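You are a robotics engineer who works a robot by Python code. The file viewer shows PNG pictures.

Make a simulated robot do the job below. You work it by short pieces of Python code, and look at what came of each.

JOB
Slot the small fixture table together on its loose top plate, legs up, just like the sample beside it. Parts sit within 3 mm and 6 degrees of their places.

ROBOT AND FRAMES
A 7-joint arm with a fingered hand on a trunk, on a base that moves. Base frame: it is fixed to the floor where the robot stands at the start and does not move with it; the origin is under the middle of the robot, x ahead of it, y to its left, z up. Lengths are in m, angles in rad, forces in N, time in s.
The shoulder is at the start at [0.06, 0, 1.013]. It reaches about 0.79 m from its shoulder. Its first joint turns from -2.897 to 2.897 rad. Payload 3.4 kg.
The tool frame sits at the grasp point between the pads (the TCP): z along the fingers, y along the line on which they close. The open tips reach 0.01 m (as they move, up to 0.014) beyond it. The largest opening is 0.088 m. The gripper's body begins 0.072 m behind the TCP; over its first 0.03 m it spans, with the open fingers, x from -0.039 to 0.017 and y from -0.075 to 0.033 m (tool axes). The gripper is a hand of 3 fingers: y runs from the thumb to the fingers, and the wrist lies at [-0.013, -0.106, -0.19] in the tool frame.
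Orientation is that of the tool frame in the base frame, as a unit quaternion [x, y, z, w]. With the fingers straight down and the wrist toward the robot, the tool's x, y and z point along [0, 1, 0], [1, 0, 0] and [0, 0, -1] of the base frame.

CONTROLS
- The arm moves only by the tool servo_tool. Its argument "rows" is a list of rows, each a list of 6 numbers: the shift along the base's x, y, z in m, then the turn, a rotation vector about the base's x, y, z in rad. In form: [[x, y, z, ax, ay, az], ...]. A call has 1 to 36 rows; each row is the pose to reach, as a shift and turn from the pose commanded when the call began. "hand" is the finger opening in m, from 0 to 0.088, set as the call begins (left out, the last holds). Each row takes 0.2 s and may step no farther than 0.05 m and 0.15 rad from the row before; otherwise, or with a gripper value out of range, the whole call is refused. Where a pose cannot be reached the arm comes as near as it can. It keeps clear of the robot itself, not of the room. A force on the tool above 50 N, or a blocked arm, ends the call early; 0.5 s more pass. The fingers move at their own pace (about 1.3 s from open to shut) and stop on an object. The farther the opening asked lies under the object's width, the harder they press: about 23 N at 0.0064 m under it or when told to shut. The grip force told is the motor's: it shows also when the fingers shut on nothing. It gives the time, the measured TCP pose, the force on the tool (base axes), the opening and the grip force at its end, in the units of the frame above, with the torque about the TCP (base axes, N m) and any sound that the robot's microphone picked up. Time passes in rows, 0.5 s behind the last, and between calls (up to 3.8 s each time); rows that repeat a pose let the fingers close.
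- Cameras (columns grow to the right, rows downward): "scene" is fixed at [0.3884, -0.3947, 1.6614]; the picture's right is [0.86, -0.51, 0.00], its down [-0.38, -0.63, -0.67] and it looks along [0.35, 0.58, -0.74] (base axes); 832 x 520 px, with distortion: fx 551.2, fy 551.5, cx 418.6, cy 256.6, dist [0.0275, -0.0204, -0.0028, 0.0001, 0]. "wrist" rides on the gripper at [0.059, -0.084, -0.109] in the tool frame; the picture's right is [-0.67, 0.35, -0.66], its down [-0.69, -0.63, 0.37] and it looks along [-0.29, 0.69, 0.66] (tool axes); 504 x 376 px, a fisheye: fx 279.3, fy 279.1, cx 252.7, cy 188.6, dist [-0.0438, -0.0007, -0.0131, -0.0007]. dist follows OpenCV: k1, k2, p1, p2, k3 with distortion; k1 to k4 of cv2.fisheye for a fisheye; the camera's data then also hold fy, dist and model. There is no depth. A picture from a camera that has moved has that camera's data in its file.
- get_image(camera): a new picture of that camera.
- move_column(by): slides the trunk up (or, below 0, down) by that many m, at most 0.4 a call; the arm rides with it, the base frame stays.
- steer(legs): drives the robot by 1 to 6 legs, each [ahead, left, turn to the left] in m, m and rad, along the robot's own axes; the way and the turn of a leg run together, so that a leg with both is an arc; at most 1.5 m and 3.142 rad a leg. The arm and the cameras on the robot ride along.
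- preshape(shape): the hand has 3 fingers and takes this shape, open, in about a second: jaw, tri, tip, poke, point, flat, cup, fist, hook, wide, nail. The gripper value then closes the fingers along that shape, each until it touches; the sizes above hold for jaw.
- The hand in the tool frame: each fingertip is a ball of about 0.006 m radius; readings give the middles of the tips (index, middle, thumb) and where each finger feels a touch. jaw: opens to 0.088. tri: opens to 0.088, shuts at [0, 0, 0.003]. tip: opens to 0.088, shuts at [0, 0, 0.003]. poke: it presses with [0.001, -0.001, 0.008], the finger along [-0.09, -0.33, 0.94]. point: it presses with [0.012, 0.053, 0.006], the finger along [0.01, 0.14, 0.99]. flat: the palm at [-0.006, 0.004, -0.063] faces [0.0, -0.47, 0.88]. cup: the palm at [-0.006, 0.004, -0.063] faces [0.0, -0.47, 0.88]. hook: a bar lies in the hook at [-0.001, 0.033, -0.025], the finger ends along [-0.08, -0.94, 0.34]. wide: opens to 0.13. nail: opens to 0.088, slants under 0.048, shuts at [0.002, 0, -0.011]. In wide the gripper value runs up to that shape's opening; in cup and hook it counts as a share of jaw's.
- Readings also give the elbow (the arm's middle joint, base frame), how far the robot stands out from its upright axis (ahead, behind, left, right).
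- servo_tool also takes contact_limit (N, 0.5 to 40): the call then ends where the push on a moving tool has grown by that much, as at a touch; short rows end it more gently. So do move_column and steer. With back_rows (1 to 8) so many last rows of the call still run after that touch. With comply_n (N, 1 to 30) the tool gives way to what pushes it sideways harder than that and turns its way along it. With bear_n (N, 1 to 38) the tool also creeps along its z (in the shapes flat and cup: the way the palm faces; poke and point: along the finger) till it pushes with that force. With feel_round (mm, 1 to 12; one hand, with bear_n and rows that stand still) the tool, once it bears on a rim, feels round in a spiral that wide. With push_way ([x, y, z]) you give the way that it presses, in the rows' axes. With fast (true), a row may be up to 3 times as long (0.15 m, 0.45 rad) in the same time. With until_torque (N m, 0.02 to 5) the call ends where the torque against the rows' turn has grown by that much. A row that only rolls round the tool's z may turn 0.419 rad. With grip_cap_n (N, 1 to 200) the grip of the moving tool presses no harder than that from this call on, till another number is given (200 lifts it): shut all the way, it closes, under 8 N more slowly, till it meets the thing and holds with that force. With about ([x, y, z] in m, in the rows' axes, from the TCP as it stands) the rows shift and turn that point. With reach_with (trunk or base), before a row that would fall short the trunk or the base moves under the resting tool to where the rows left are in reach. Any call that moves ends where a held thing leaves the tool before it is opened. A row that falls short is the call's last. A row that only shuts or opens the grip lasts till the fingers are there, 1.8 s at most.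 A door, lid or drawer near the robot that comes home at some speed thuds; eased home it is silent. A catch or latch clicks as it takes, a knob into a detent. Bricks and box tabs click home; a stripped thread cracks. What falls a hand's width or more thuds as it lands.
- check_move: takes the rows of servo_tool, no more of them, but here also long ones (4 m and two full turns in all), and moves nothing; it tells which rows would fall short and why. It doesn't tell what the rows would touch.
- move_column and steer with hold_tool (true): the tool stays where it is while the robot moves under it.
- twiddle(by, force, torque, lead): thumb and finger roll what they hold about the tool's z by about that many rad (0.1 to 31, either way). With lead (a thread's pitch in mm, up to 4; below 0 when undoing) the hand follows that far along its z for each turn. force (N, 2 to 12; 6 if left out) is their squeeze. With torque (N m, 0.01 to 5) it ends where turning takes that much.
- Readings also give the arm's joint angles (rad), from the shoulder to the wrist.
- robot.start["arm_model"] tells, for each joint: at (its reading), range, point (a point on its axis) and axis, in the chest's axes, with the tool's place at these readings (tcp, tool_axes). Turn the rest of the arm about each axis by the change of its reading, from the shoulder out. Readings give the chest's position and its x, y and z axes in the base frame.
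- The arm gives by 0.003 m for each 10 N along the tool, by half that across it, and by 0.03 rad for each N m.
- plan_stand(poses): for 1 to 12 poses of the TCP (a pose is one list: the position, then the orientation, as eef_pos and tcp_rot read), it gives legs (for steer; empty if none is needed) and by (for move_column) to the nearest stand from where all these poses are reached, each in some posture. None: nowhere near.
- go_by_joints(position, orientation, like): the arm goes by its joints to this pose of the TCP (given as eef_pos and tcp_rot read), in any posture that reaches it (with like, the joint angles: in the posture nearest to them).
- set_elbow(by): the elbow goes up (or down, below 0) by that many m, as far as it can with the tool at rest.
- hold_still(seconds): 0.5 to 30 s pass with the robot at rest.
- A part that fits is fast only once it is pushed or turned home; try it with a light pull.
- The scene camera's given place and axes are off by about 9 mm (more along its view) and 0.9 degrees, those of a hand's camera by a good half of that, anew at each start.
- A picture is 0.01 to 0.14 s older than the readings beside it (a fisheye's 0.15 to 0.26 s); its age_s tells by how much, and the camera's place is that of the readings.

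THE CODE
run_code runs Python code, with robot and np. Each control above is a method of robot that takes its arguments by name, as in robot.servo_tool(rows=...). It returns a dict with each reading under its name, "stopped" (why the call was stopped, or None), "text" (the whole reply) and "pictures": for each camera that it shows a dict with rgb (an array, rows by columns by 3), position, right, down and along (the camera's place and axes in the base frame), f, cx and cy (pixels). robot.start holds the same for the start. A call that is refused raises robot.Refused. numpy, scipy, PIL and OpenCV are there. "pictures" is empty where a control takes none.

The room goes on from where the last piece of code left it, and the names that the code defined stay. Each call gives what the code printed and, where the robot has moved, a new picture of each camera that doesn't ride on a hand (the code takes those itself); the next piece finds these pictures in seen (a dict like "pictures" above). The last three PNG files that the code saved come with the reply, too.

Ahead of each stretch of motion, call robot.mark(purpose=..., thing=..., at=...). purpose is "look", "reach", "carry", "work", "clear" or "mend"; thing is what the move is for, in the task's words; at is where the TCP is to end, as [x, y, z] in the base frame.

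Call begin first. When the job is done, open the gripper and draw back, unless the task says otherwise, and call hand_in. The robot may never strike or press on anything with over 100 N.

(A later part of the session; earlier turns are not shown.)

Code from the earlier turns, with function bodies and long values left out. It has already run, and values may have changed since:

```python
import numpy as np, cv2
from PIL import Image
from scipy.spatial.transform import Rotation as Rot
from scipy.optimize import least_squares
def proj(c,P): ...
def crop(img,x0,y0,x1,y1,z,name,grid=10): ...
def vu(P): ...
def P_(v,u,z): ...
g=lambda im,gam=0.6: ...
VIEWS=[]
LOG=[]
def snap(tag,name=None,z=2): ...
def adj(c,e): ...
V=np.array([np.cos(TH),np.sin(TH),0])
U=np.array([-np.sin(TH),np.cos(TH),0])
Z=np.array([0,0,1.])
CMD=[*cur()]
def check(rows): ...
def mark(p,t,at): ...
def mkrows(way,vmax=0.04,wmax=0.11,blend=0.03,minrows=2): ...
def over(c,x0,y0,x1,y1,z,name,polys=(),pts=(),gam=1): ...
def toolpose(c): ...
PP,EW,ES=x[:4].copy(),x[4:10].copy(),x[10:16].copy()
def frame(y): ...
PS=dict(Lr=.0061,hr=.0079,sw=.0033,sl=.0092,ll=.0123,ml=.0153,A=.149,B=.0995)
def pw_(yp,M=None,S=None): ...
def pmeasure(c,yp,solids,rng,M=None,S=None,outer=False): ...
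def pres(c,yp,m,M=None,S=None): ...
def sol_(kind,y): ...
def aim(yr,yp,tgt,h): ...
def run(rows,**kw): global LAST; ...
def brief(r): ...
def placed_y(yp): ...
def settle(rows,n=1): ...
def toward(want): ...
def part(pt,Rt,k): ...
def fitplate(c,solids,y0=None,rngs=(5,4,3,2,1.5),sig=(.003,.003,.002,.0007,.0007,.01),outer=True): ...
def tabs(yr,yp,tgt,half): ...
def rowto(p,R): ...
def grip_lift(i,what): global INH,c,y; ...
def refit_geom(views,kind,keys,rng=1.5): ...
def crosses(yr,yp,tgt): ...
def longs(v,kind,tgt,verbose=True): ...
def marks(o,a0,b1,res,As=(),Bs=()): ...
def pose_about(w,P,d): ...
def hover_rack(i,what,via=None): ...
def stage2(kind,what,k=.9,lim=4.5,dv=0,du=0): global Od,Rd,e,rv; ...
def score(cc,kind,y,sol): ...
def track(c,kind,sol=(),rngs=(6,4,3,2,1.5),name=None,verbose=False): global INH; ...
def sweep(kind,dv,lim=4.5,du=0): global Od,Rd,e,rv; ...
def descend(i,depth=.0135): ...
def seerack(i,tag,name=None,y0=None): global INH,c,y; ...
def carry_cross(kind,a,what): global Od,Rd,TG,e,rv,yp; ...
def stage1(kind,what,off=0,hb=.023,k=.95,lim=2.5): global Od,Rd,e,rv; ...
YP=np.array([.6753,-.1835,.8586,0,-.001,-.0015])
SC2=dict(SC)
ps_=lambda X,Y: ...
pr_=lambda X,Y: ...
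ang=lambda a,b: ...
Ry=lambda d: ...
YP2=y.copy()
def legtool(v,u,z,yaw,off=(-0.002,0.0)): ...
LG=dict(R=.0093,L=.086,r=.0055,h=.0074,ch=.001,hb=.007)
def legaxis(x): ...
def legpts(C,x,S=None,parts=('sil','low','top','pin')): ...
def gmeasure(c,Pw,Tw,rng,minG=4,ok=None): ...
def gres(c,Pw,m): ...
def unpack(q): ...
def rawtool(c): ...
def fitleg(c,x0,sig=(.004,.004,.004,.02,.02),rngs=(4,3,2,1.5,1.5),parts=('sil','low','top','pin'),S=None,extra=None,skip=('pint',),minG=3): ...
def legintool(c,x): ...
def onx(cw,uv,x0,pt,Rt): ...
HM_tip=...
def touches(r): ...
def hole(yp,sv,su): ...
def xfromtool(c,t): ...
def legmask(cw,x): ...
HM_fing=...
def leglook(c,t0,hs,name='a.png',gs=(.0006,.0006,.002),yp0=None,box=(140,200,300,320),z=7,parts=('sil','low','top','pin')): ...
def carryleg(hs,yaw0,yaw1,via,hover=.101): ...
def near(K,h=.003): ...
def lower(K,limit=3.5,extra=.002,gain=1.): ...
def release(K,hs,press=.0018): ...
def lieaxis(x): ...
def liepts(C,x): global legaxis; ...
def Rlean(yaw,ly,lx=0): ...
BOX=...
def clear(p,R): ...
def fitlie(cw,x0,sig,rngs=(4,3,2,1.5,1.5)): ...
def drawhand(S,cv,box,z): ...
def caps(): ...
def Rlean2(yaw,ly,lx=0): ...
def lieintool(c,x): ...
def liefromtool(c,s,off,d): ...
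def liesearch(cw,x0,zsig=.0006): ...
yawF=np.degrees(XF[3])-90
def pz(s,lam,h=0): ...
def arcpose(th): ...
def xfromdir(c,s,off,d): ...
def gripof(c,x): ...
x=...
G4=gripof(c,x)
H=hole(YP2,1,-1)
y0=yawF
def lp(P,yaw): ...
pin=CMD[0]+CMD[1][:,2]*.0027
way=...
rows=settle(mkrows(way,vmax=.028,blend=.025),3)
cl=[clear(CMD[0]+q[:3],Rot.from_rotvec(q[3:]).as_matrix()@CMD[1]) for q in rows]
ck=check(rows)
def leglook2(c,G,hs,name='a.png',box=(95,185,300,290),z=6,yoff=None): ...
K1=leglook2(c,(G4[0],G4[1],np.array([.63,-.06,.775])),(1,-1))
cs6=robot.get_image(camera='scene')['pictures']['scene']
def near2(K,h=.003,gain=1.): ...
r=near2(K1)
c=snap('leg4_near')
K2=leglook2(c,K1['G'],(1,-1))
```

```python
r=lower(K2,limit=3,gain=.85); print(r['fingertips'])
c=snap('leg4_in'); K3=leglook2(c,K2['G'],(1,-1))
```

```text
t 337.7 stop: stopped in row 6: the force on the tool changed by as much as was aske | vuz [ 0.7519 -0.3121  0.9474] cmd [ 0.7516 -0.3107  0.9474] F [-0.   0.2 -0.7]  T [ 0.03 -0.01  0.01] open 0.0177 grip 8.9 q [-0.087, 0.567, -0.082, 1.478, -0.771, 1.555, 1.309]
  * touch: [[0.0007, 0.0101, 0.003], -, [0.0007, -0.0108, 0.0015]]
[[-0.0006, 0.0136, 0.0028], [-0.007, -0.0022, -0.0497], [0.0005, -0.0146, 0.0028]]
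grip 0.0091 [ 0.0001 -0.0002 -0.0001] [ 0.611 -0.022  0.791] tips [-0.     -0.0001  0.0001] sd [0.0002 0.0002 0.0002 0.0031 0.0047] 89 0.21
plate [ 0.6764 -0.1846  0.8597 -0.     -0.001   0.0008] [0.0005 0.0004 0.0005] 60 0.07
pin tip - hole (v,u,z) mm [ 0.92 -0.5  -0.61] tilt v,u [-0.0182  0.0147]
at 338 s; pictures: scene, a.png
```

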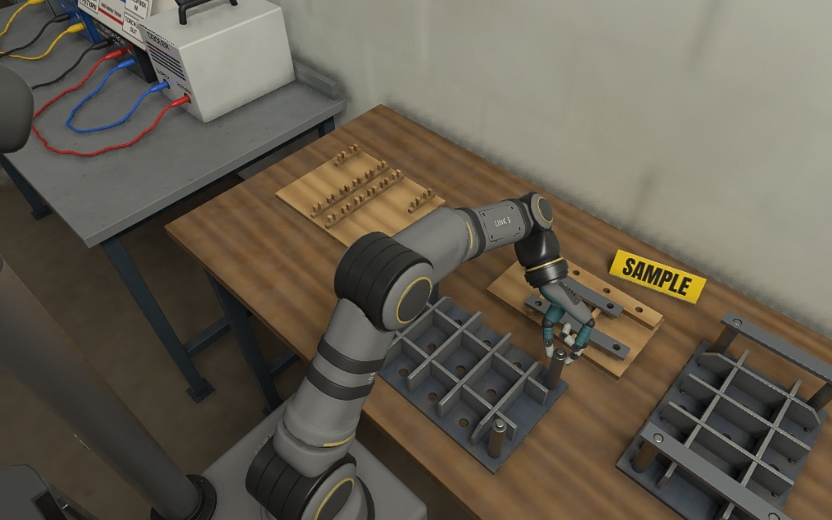

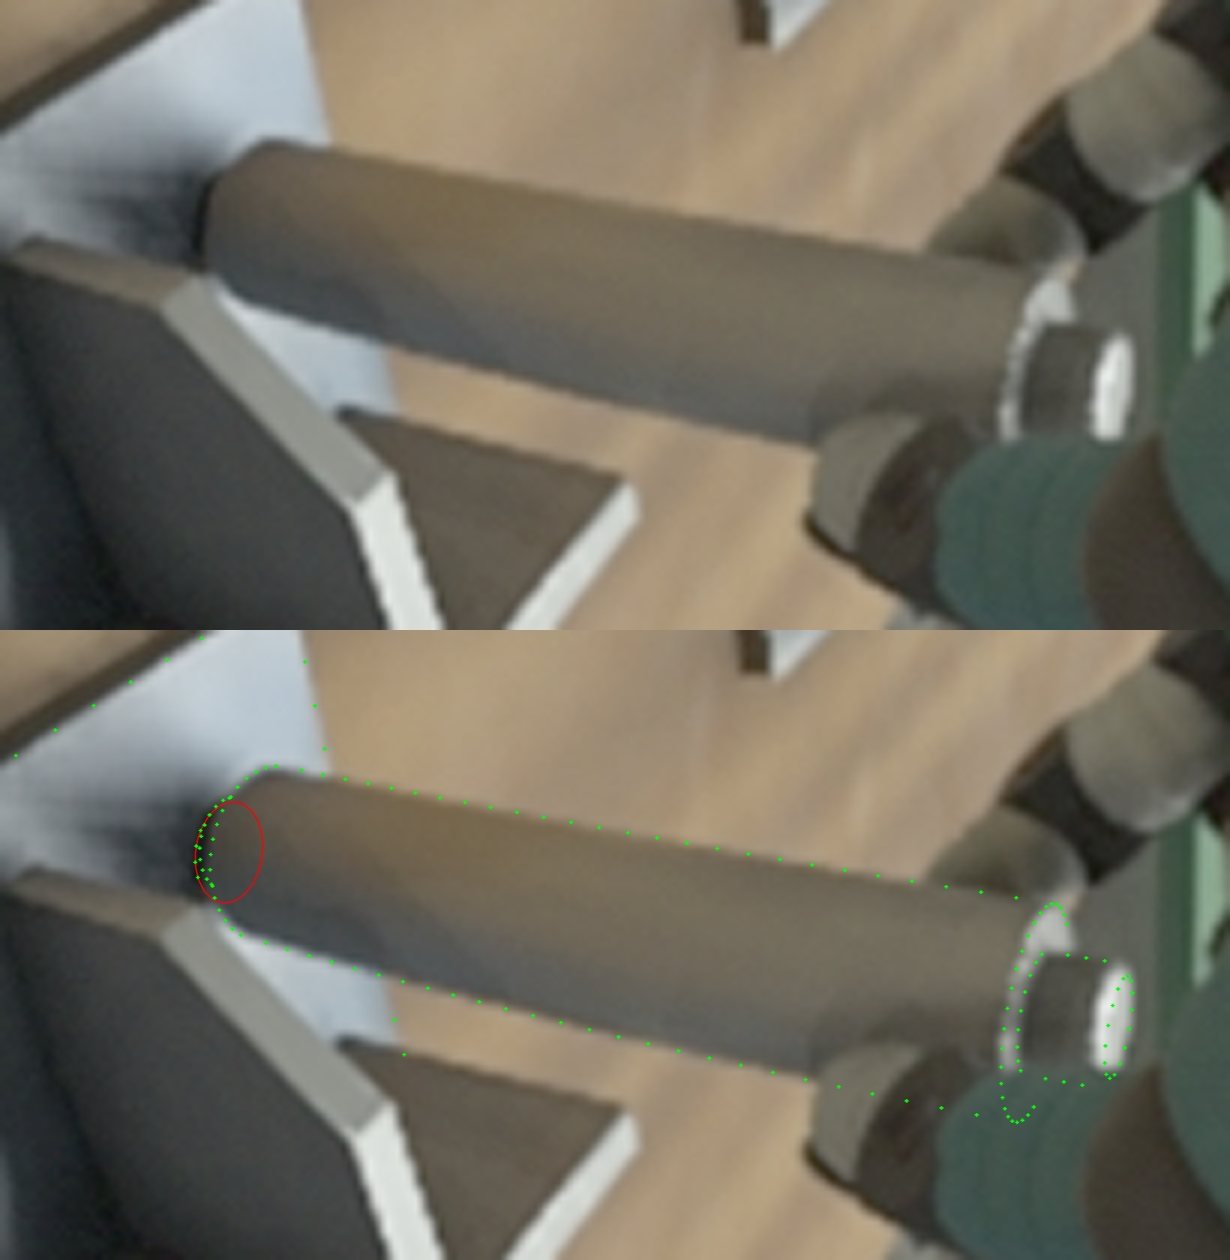

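```python
e=-V*.0013+U*.0004
r=run([[0,0,.001,0,0,0],[*(e*.6+Z*.0016),0,0,0],[*(e+Z*.0016),0,0,0],[*(e+Z*.0016),0,0,0]])
c=snap('leg4_up'); K2=leglook2(c,K3['G'],(1,-1))
```

```text
t 338.6 stop:  | vuz [ 0.7502 -0.3111  0.9487] cmd [ 0.7503 -0.3103  0.949 ] F [ 0.8 -0.2 -2.4]  T [ 0.01 -0.01  0.01] open 0.0177 grip 8.6 q [-0.089, 0.56, -0.082, 1.487, -0.77, 1.557, 1.311]
  * touch: [[-0.0002, 0.0092, 0.0027], -, [0.0004, -0.0098, 0.0022]]
grip 0.0084 [ 0.0001 -0.0003 -0.0001] [ 0.605 -0.019  0.796] tips [ 0.     -0.0004 -0.0003] sd [0.0002 0.0002 0.0002 0.003  0.0044] 88 0.19
plate [ 0.6759 -0.1846  0.8582 -0.     -0.001   0.0001] [0.0004 0.0003 0.0005] 59 0.06
pin tip - hole (v,u,z) mm [ 0.28 -0.66 -0.28] tilt v,u [-0.0111  0.0188]
at 339 s; pictures: scene, a.png
```

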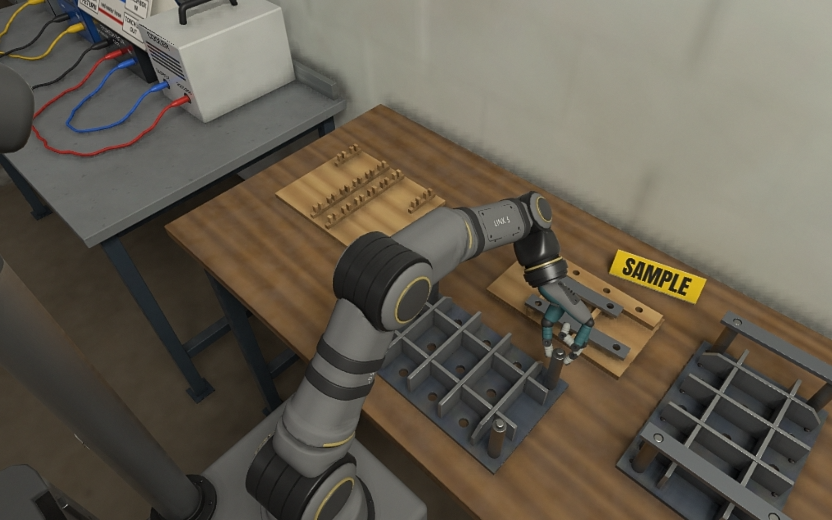

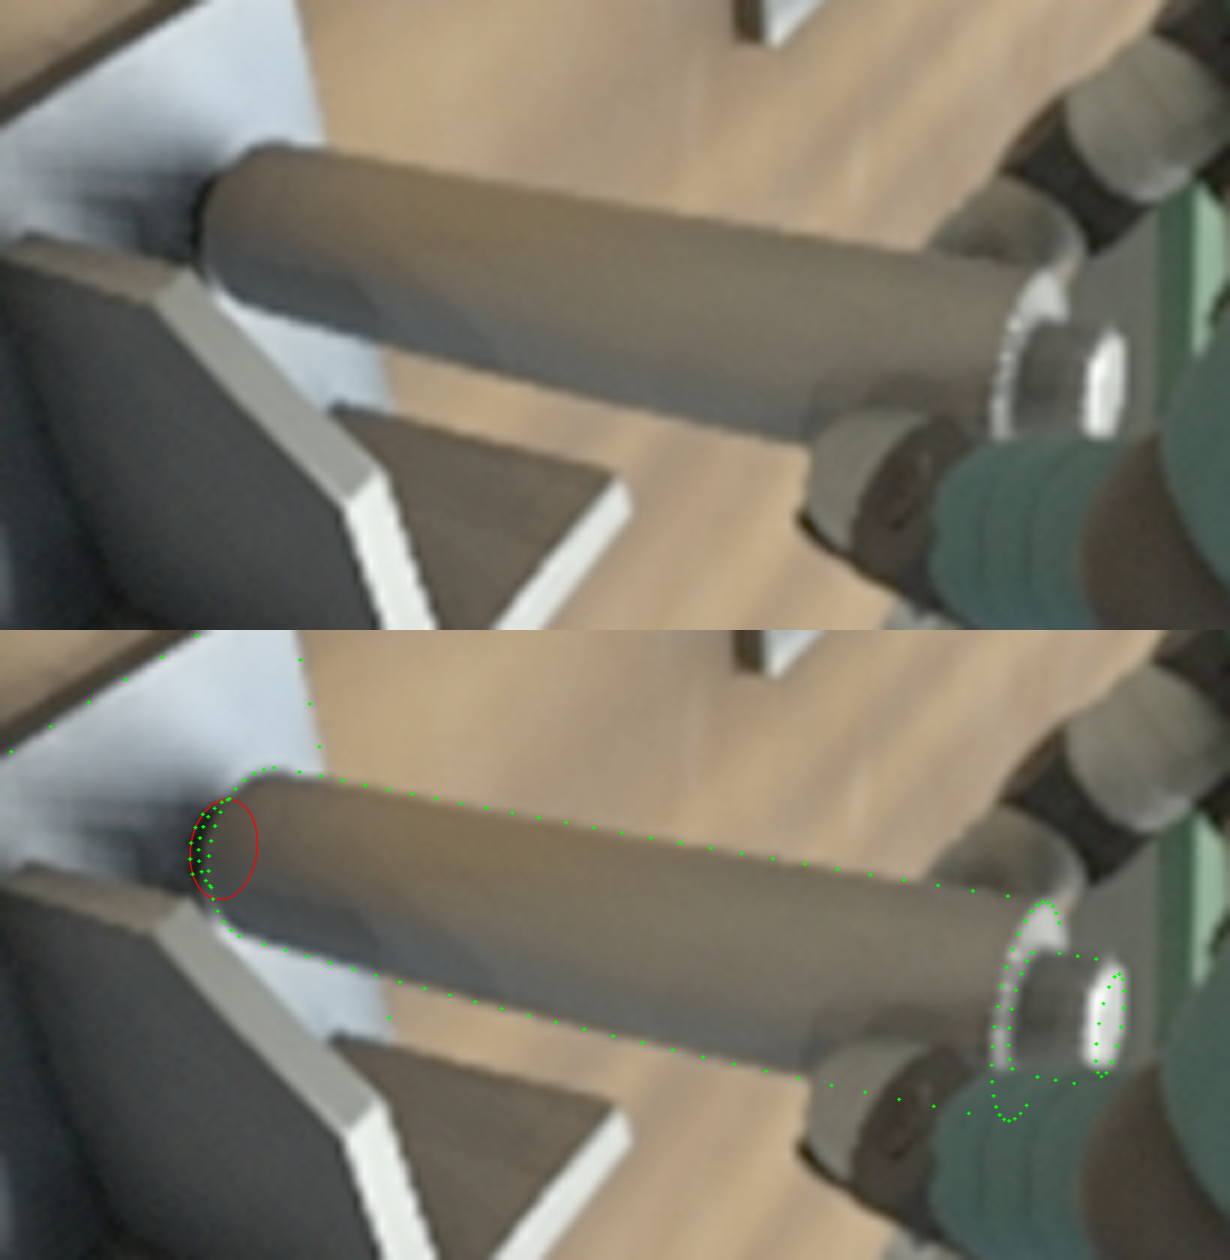

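```python
e=-V*.0005+U*.0004
r=run([[*(e-Z*z),0,0,0] for z in(0,.0006,.0015,.003,.0045,.006,.0075,.009,.0095)],contact_limit=3); print(r['fingertips'])
c=snap('leg4_in2'); K3=leglook2(c,K2['G'],(1,-1))
```

```text
t 340.3 stop: stopped in row 6: the force on the tool changed by as much as was aske | vuz [ 0.7507 -0.3105  0.9481] cmd [ 0.7503 -0.3103  0.949 ] F [ 0.3 -0.3  0.6]  T [-0.05 -0.04  0.03] open 0.0136 grip 8.7 q [-0.093, 0.56, -0.082, 1.489, -0.77, 1.557, 1.314]
  * touch: [[0.0005, 0.0086, 0.0044], -, [-0.0003, -0.0109, 0.0029]]
[[0.0007, 0.0121, 0.004], [-0.007, -0.0022, -0.0497], [-0.0005, -0.0153, 0.0024]]
grip 0.0085 [-0.0003 -0.0006  0.0002] [ 0.613 -0.018  0.79 ] tips [ 0.0001 -0.0012  0.0005] sd [0.0002 0.0002 0.0002 0.0032 0.0044] 89 0.2
plate [ 0.676  -0.1847  0.859  -0.     -0.001  -0.0018] [0.0005 0.0004 0.0005] 57 0.06
pin tip - hole (v,u,z) mm [-0.53  0.76 -0.85] tilt v,u [-0.02    0.0183]
at 340 s; pictures: scene, a.png
```

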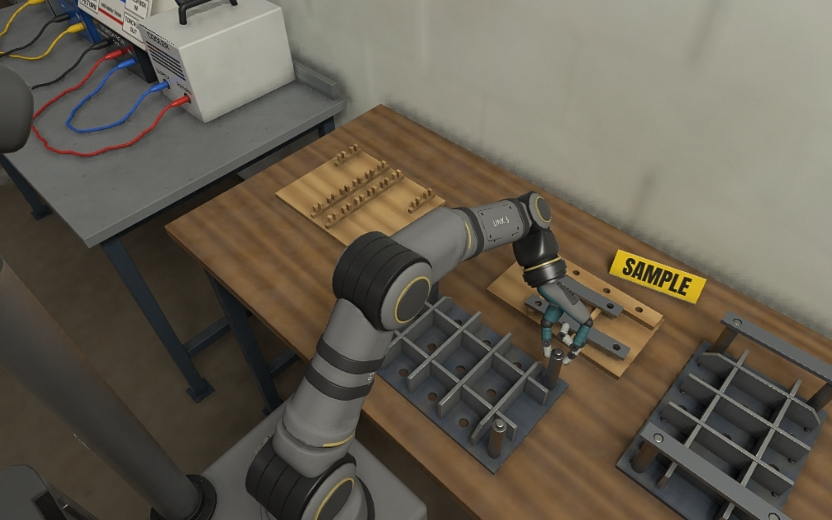

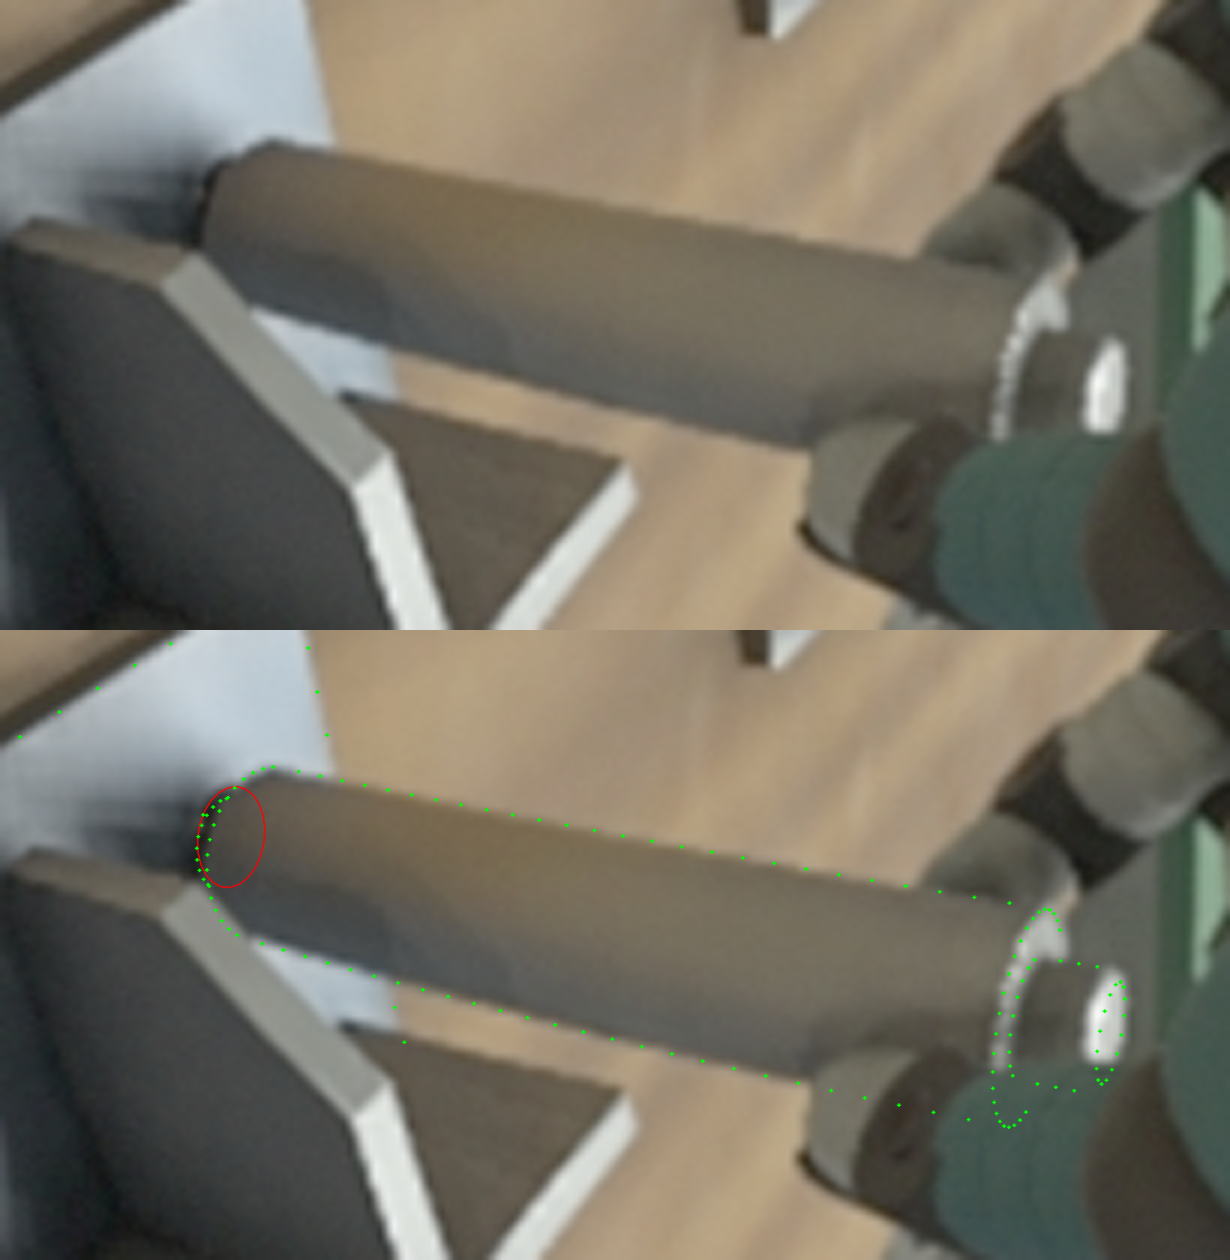

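```python
def scenecam():
    s_=robot.get_image(camera='scene')['pictures']['scene']; S={k:v for k,v in SC2.items() if k not in('lin','spl','det')}; S['rgb']=s_['rgb']; return S
def sceneleg(K,hs,name='b.png',mask=None):
    S=scenecam(); Op,Rp=frame(K['yp']); rel=legaxis(K['x'])[0]-K['H']
    xs=np.r_[vu(hole(YP,*hs)+rel),K['x'][3:]]
    arm=[[(0,200),(470,200),(440,300),(400,335),(395,380),(360,440),(0,520)],[(520,180),(610,180),(610,362),(566,362),(545,354),(520,330)]]
    S['mask']=arm+[legmask(S,xs)]
    # only plate features near this corner count
    yp=np.array(YP,float); sol=[sol_(k,y) for k,y in placed_y(YP)]
    for rng in(3,2,1.5,1.2):
        m=pmeasure(S,yp,sol,rng,outer=True); Pw=pw_(yp)[0][m['idx']]; w=np.exp(-.5*(np.linalg.norm(Pw-hole(yp,*hs),axis=1)/.12)**2)
        s=least_squares(lambda q:pres(S,np.r_[q[:2],yp[2:5],q[2]],m)*w,[yp[0],yp[1],yp[5]],x_scale=.001,loss='soft_l1',f_scale=.2); yp=np.r_[s.x[:2],yp[2:5],s.x[2]]
    Hs=hole(yp,*hs); xs=np.r_[vu(Hs+rel),K['x'][3:]]; S['mask']=arm; C=S['position']
    d=C-Hs; d[2]=0; d/=np.linalg.norm(d); cr=np.cross(Z,d)
    def xq(q): return np.r_[vu(Hs+rel+cr*q[0]),K['x'][3:]+vu(cr)[:2]*q[1]]
    q=np.zeros(3)
    for rng in(2,1.5,1.2):
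        Sg=dict(LG,R=LG['R']+q[2]); P,T,Kk=legpts(C,xq(q),Sg,('sil',)); m2=gmeasure(S,P,T,rng,3)
        s=least_squares(lambda q:np.r_[gres(S,legpts(C,xq(q),dict(LG,R=LG['R']+q[2]),('sil',))[0],m2)/.15,q[1]/.01,q[2]/.0003],q,x_scale=.001,loss='soft_l1'); q=s.x
    print('scene: cross dir',np.round(vu(cr),2),'shift vs wrist fit mm',np.round(q[0]*1000,2),'slope',np.round(q[1],4),'dR',np.round(q[2]*1000,2),'n',len(m2['idx']),'sd',np.round(np.sqrt(np.linalg.inv(s.jac.T@s.jac)[0,0])*1000,2),'plate',np.round(yp,4))
    uv=proj(S,Hs)[0].astype(int)
    if name: over(S,uv[0]-30,uv[1]-50,uv[0]+35,uv[1]+25,12,name,pts=[legpts(C,xq(q),None,('sil','low'))[0],pw_(yp)[0][m['idx']]],gam=.7)
    return cr,q
cr,q=sceneleg(K3,(1,-1))
d=adj(K3['c'],EW)['position']-K3['tip']; print('wrist sight',vu(d/np.linalg.norm(d)))
```

```text
scene: cross dir [ 0.32 -0.95  0.  ] shift vs wrist fit mm -1.6 slope -0.0007 dR -0.21 n 45 sd 0.12 plate [ 0.6754 -0.1838  0.8586  0.     -0.001  -0.0062]
wrist sight [0.4377 0.5889 0.6795]
at 340 s; pictures: b.png
```

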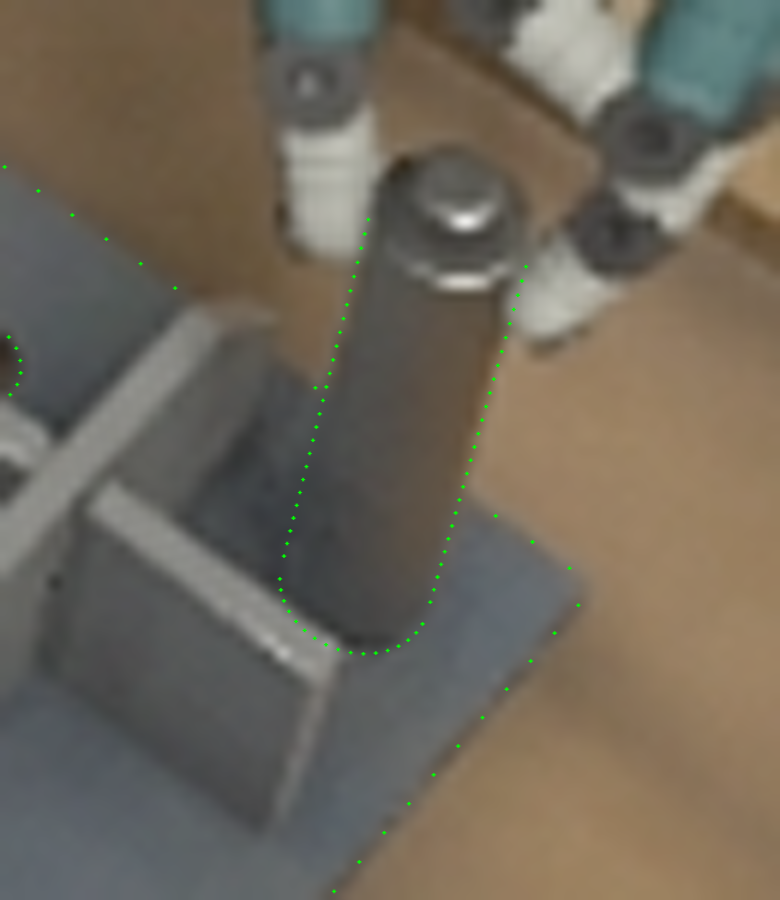

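```python
import inspect
hs=(1,-1)
c=snap('rim2','w.png',2)
K4=leglook2(c,K3['G'],hs,'a.png')
cr,q=sceneleg(K4,hs,'b.png')
```

```text
grip 0.0085 [-0.0002 -0.0007  0.0002] [ 0.613 -0.017  0.79 ] tips [ 0.0001 -0.0012  0.0005] sd [0.0002 0.0002 0.0002 0.0032 0.0046] 88 0.2
plate [ 0.676  -0.1847  0.859  -0.     -0.001  -0.0017] [0.0005 0.0004 0.0005] 57 0.06
pin tip - hole (v,u,z) mm [-0.52  0.77 -0.83] tilt v,u [-0.0198  0.0191]
scene: cross dir [ 0.32 -0.95  0.  ] shift vs wrist fit mm -1.33 slope -0.0009 dR -0.24 n 46 sd 0.12 plate [ 0.6754 -0.1836  0.8586  0.     -0.001  -0.0057]
at 340 s; pictures: w.png, a.png, b.png
```

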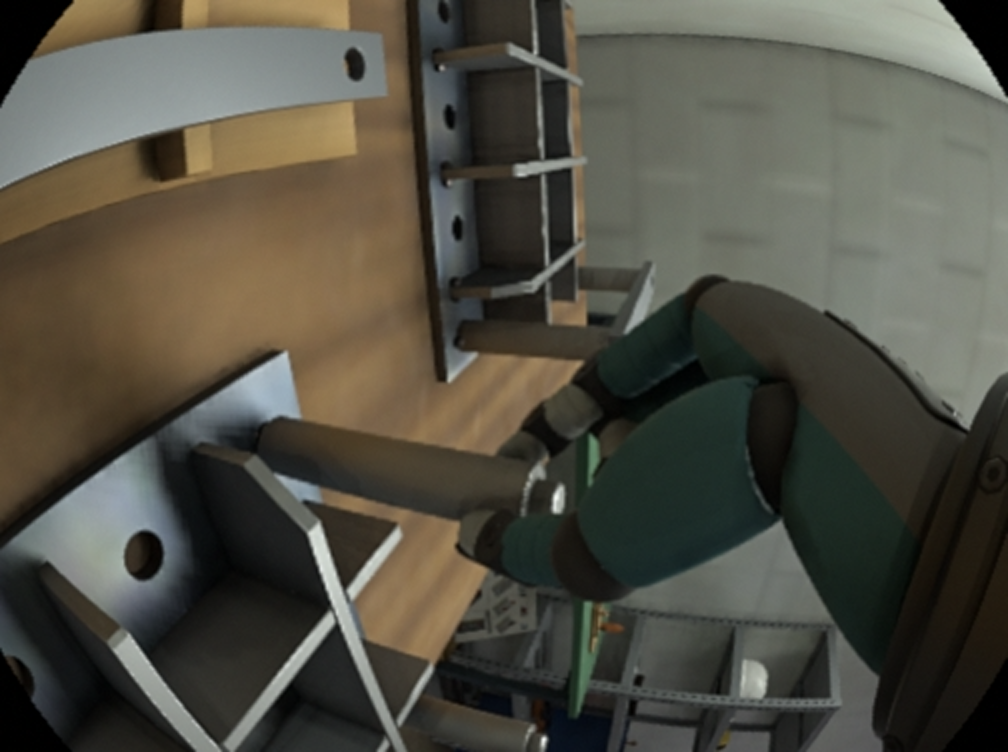

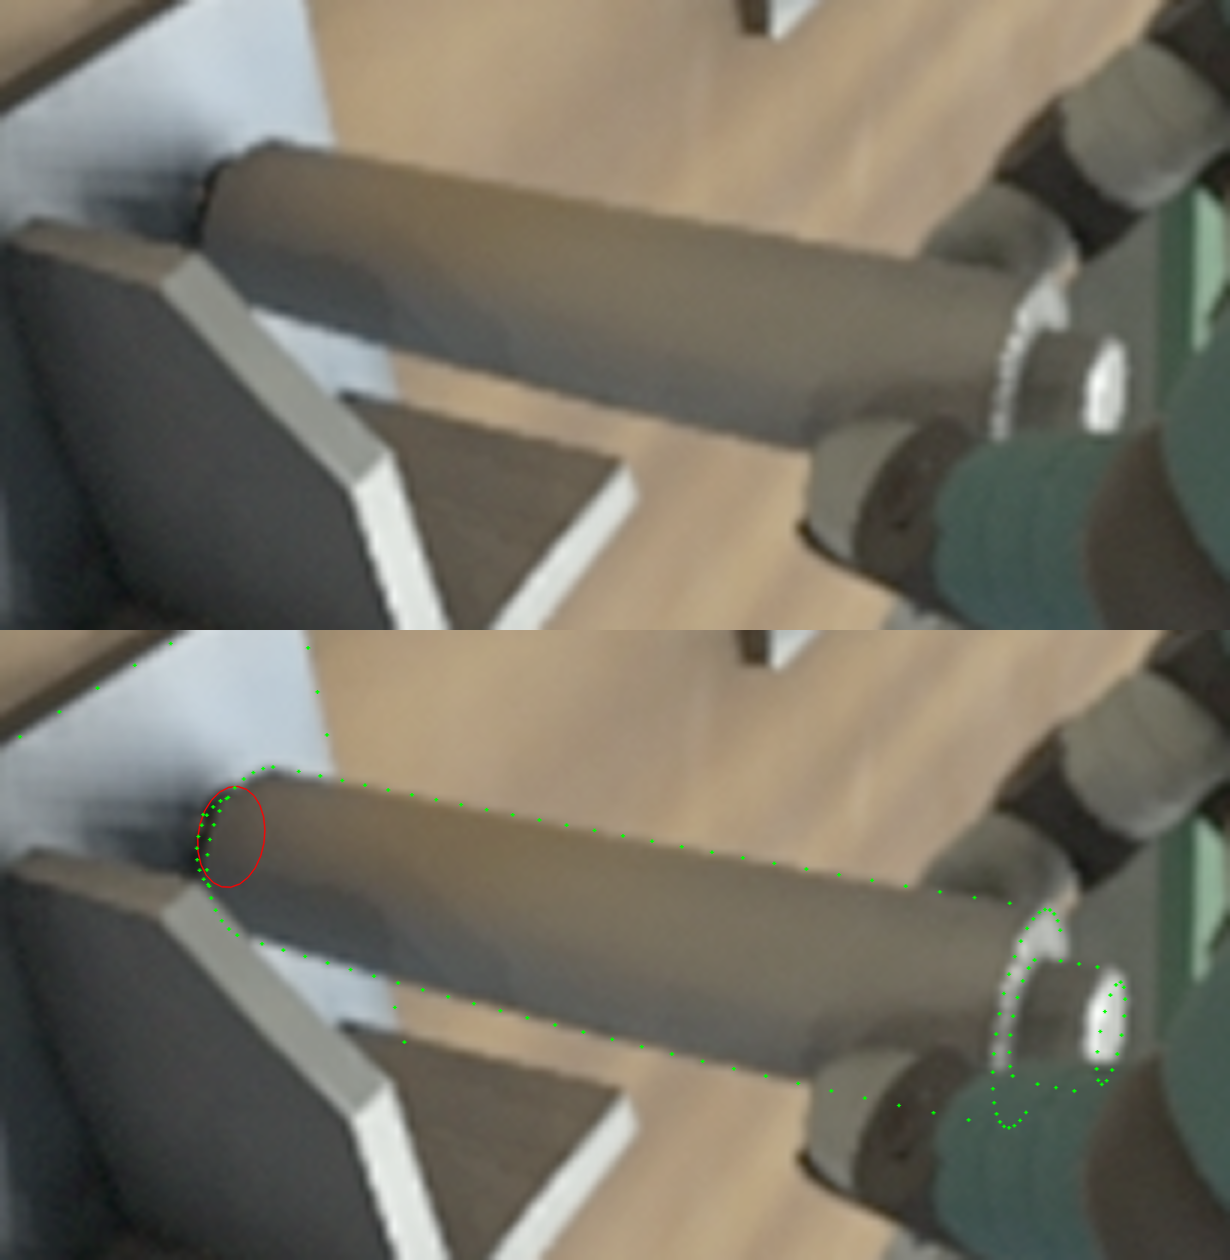

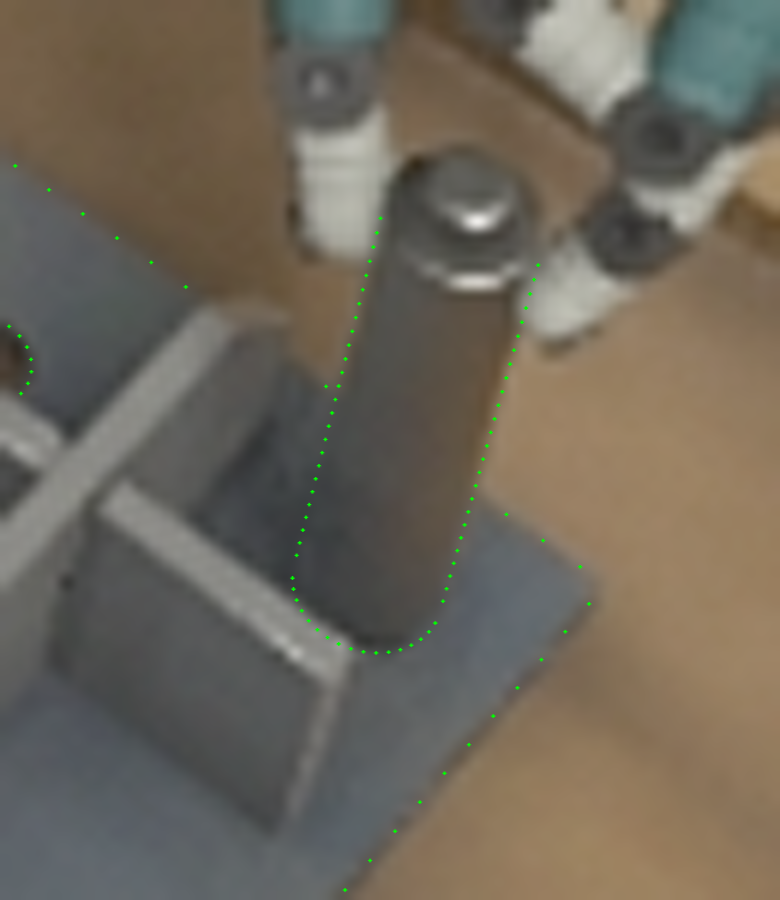

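```python
for k in ['K','K0','K1','K2','K3','K4']:
    if k in globals() and isinstance(globals()[k],dict) and 'tip' in globals()[k]:
        KK=globals()[k]; print(k,KK['c']['tag'],np.round(vu(KK['tip']-KK['H'])*1000,2),np.round(KK['x'][3:],4),np.round(vu(KK['c']['p']),4),np.round(vu(KK['tip']),4),np.round(vu(KK['H']),4))
for r in LOG[-8:]: print(r['time'],np.round(vu(np.array(r['eef_pos'])),4),r['force'],r['stopped'])
print([v['tag'] for v in VIEWS[-10:]])
print(LG)
```

```text
K1 leg4_over [-3.43  5.47 11.75] [ 0.0284 -0.0415] [ 0.7515 -0.3122  0.9601] [ 0.7472 -0.3076  0.8703] [ 0.7506 -0.313   0.8585]
K2 leg4_up [ 0.28 -0.66 -0.28] [-0.0111  0.0188] [ 0.7502 -0.3111  0.9487] [ 0.7505 -0.314   0.858 ] [ 0.7502 -0.3133  0.8583]
K3 leg4_in2 [-0.53  0.76 -0.85] [-0.02    0.0183] [ 0.7507 -0.3105  0.9481] [ 0.7496 -0.3128  0.8582] [ 0.7501 -0.3135  0.8591]
K4 rim2 [-0.52  0.77 -0.83] [-0.0198  0.0191] [ 0.7507 -0.3105  0.9481] [ 0.7496 -0.3127  0.8583] [ 0.7501 -0.3135  0.8591]
322.9 [0.9135 0.0008 0.8609] [0.7, -0.2, -0.8] None
326.1 [0.9039 0.0299 0.9191] [0.2, 0.2, -0.1] None
329.9 [0.8889 0.0942 0.9451] [0.1, 0.5, -2.3] None
334.7 [ 0.7515 -0.3122  0.9601] [0.2, 0.5, -1.9] None
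335.9 [ 0.7514 -0.3144  0.952 ] [0.0, 0.6, -1.6] None
337.7 [ 0.7519 -0.3121  0.9474] [-0.1, 0.2, -0.7] stopped in row 6: the force on the tool changed by as much as was asked; the commanded pose now lies on the row's line, as far along as the tool got
338.6 [ 0.7502 -0.3111  0.9487] [0.8, 0.0, -2.4] None
340.3 [ 0.7507 -0.3105  0.9481] [0.4, -0.2, 0.6] stopped in row 6: the force on the tool changed by as much as was asked; the commanded pose now lies on the row's line, as far along as the tool got
['fall4_at', 'fall4_grip', 'fall4_45', 'fall4_90', 'leg4_over', 'leg4_near', 'leg4_in', 'leg4_up', 'leg4_in2', 'rim2']
{'R': np.float64(0.00989113750805631), 'L': np.float64(0.08904386797466454), 'r': np.float64(0.0055725179828244875), 'h': np.float64(0.007491226753891072), 'ch': 0.001, 'hb': 0.007}
at 340 s; pictures: none, as the robot has not moved
```

```python
mark('carry','leg',P_(0.7503,-0.3118,0.941))
d=-0.0001*V-0.0016*U
r=run([[*(Z*.002),0,0,0],[*(Z*.003+d*.5),0,0,0],[*(Z*.0025+d),0,0,0],[*(Z*.0015+d),0,0,0],[*(Z*.0015+d),0,0,0]])
c=snap('leg4_up2'); K5=leglook2(c,K4['G'],hs,'a.png'); cr,q=sceneleg(K5,hs,'b.png'); print(vu(c['p']))
```

```text
t 341.3 stop:  | vuz [ 0.7504 -0.3117  0.9495] cmd [ 0.7502 -0.3119  0.9505] F [-1.1 -0.3 -2.1]  T [ 0.01  0.03 -0.01] open 0.0133 grip 8.5 q [-0.089, 0.559, -0.084, 1.491, -0.77, 1.555, 1.311]
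  * touch: [[0.0002, 0.0097, 0.0041], -, [-0.0002, -0.0102, 0.0027]]
grip 0.0078 [-0.0003 -0.001   0.0002] [ 0.613 -0.033  0.79 ] tips [ 0.0001 -0.0012  0.0005] sd [0.0001 0.0002 0.0002 0.0031 0.0044] 84 0.18
plate [ 0.6755 -0.1842  0.8596 -0.     -0.001   0.0006] [0.0004 0.0003 0.0005] 61 0.05
pin tip - hole (v,u,z) mm [-1.75  1.19 -0.76] tilt v,u [-0.016   0.0027]
scene: cross dir [ 0.32 -0.95  0.  ] shift vs wrist fit mm -1.19 slope 0.0037 dR -0.2 n 44 sd 0.11 plate [ 0.6754 -0.1837  0.8586  0.     -0.001  -0.006 ]
[ 0.7504 -0.3117  0.9495]
at 341 s; pictures: scene, a.png, b.png
```

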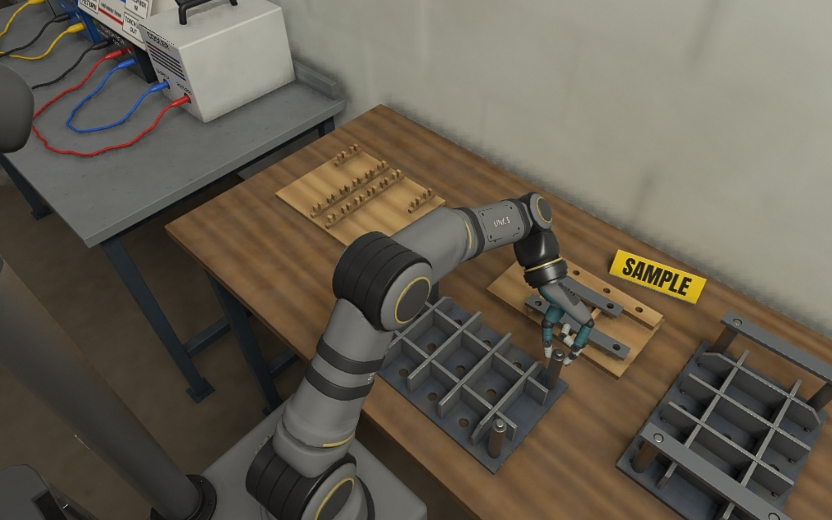

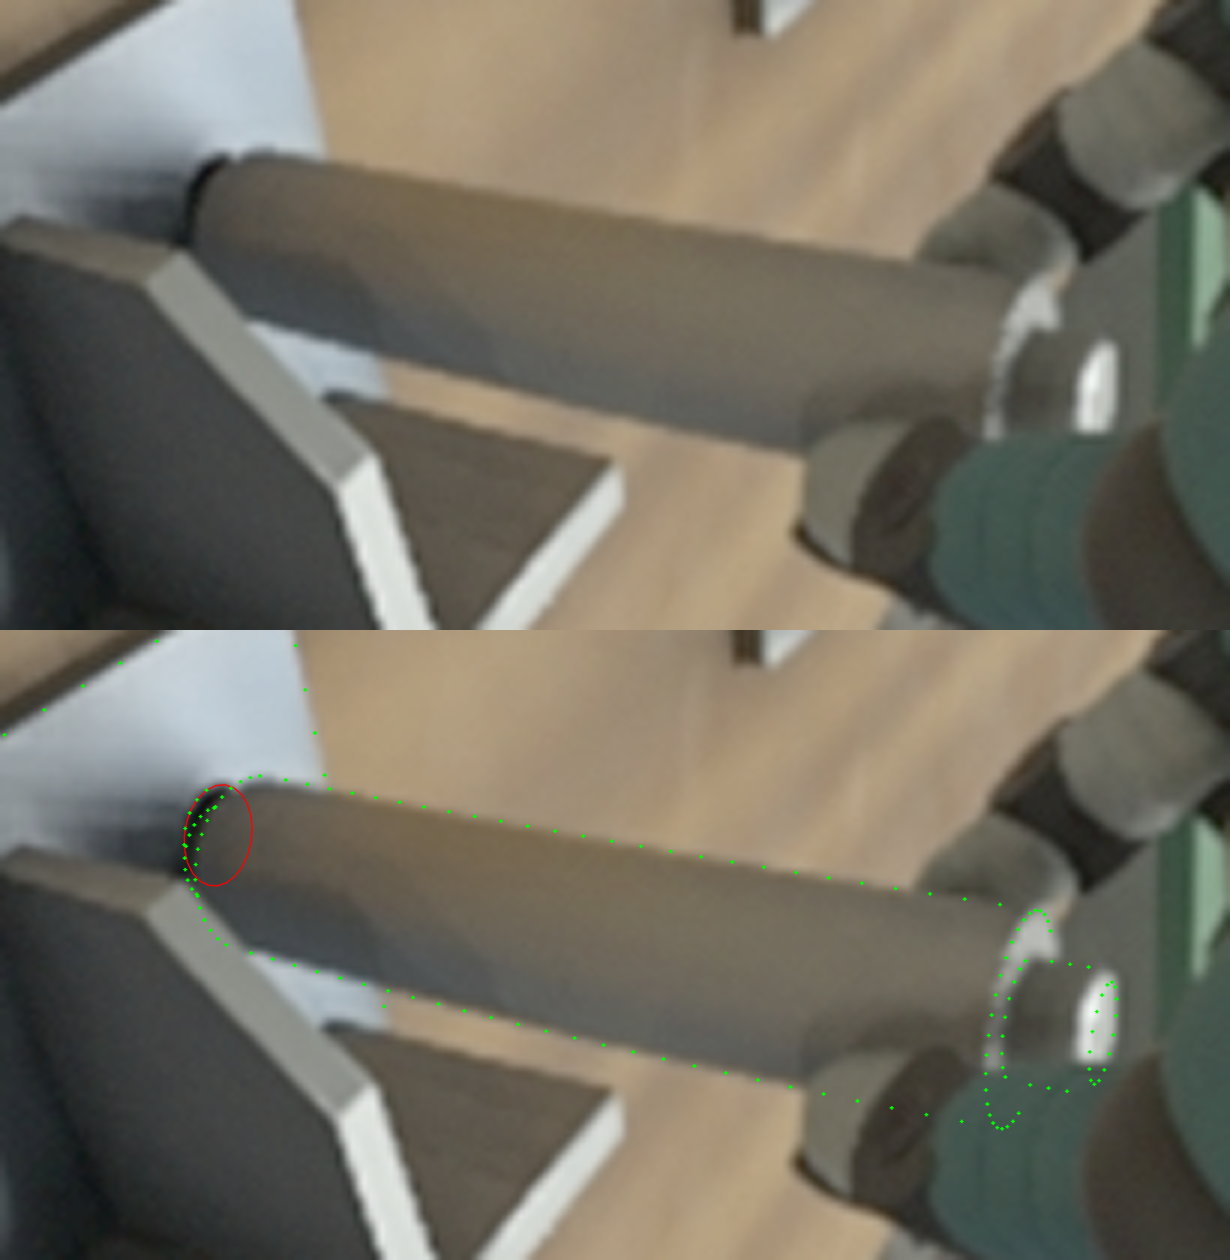

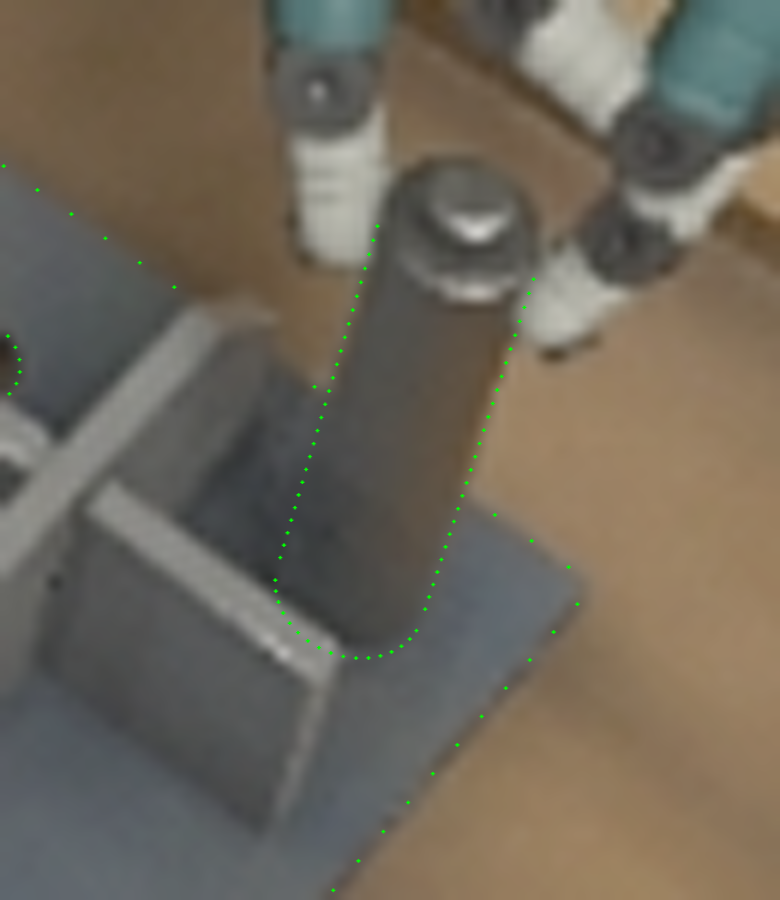

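```python
d=0.0009*V-0.0022*U
r=run([[*(Z*.0004+d*.5),0,0,0],[*(Z*.0005+d),0,0,0],[*(Z*.0005+d),0,0,0],[*(Z*.0005+d),0,0,0]])
c=snap('leg4_up3'); K6=leglook2(c,K5['G'],hs,'a.png'); cr,q=sceneleg(K6,hs,'b.png'); print(vu(c['p']))
```

```text
t 342.6 stop:  | vuz [ 0.7516 -0.3144  0.9487] cmd [ 0.7511 -0.3141  0.951 ] F [ 0.1  0.1 -1.9] mean T [0.01 0.01 0.  ] open 0.0132 grip 8.4 q [-0.086, 0.564, -0.086, 1.482, -0.771, 1.553, 1.304]
  * touch: [[-0.0001, 0.009, 0.0044], -, [-0.001, -0.0103, 0.0031]]
grip 0.008 [-0.0003 -0.001   0.0001] [ 0.601 -0.039  0.798] tips [ 0.0001 -0.0012  0.0005] sd [0.0002 0.0002 0.0002 0.003  0.0043] 89 0.22
plate [ 0.6767 -0.1852  0.8588  0.     -0.001  -0.0004] [0.0004 0.0003 0.0004] 63 0.05
pin tip - hole (v,u,z) mm [-1.96 -0.67 -0.53] tilt v,u [-0.0021  0.0019]
scene: cross dir [ 0.32 -0.95  0.  ] shift vs wrist fit mm -0.51 slope 0.0026 dR -0.18 n 45 sd 0.1 plate [ 0.6754 -0.1836  0.8586  0.     -0.001  -0.0053]
[ 0.7516 -0.3144  0.9487]
at 343 s; pictures: scene, a.png, b.png
```

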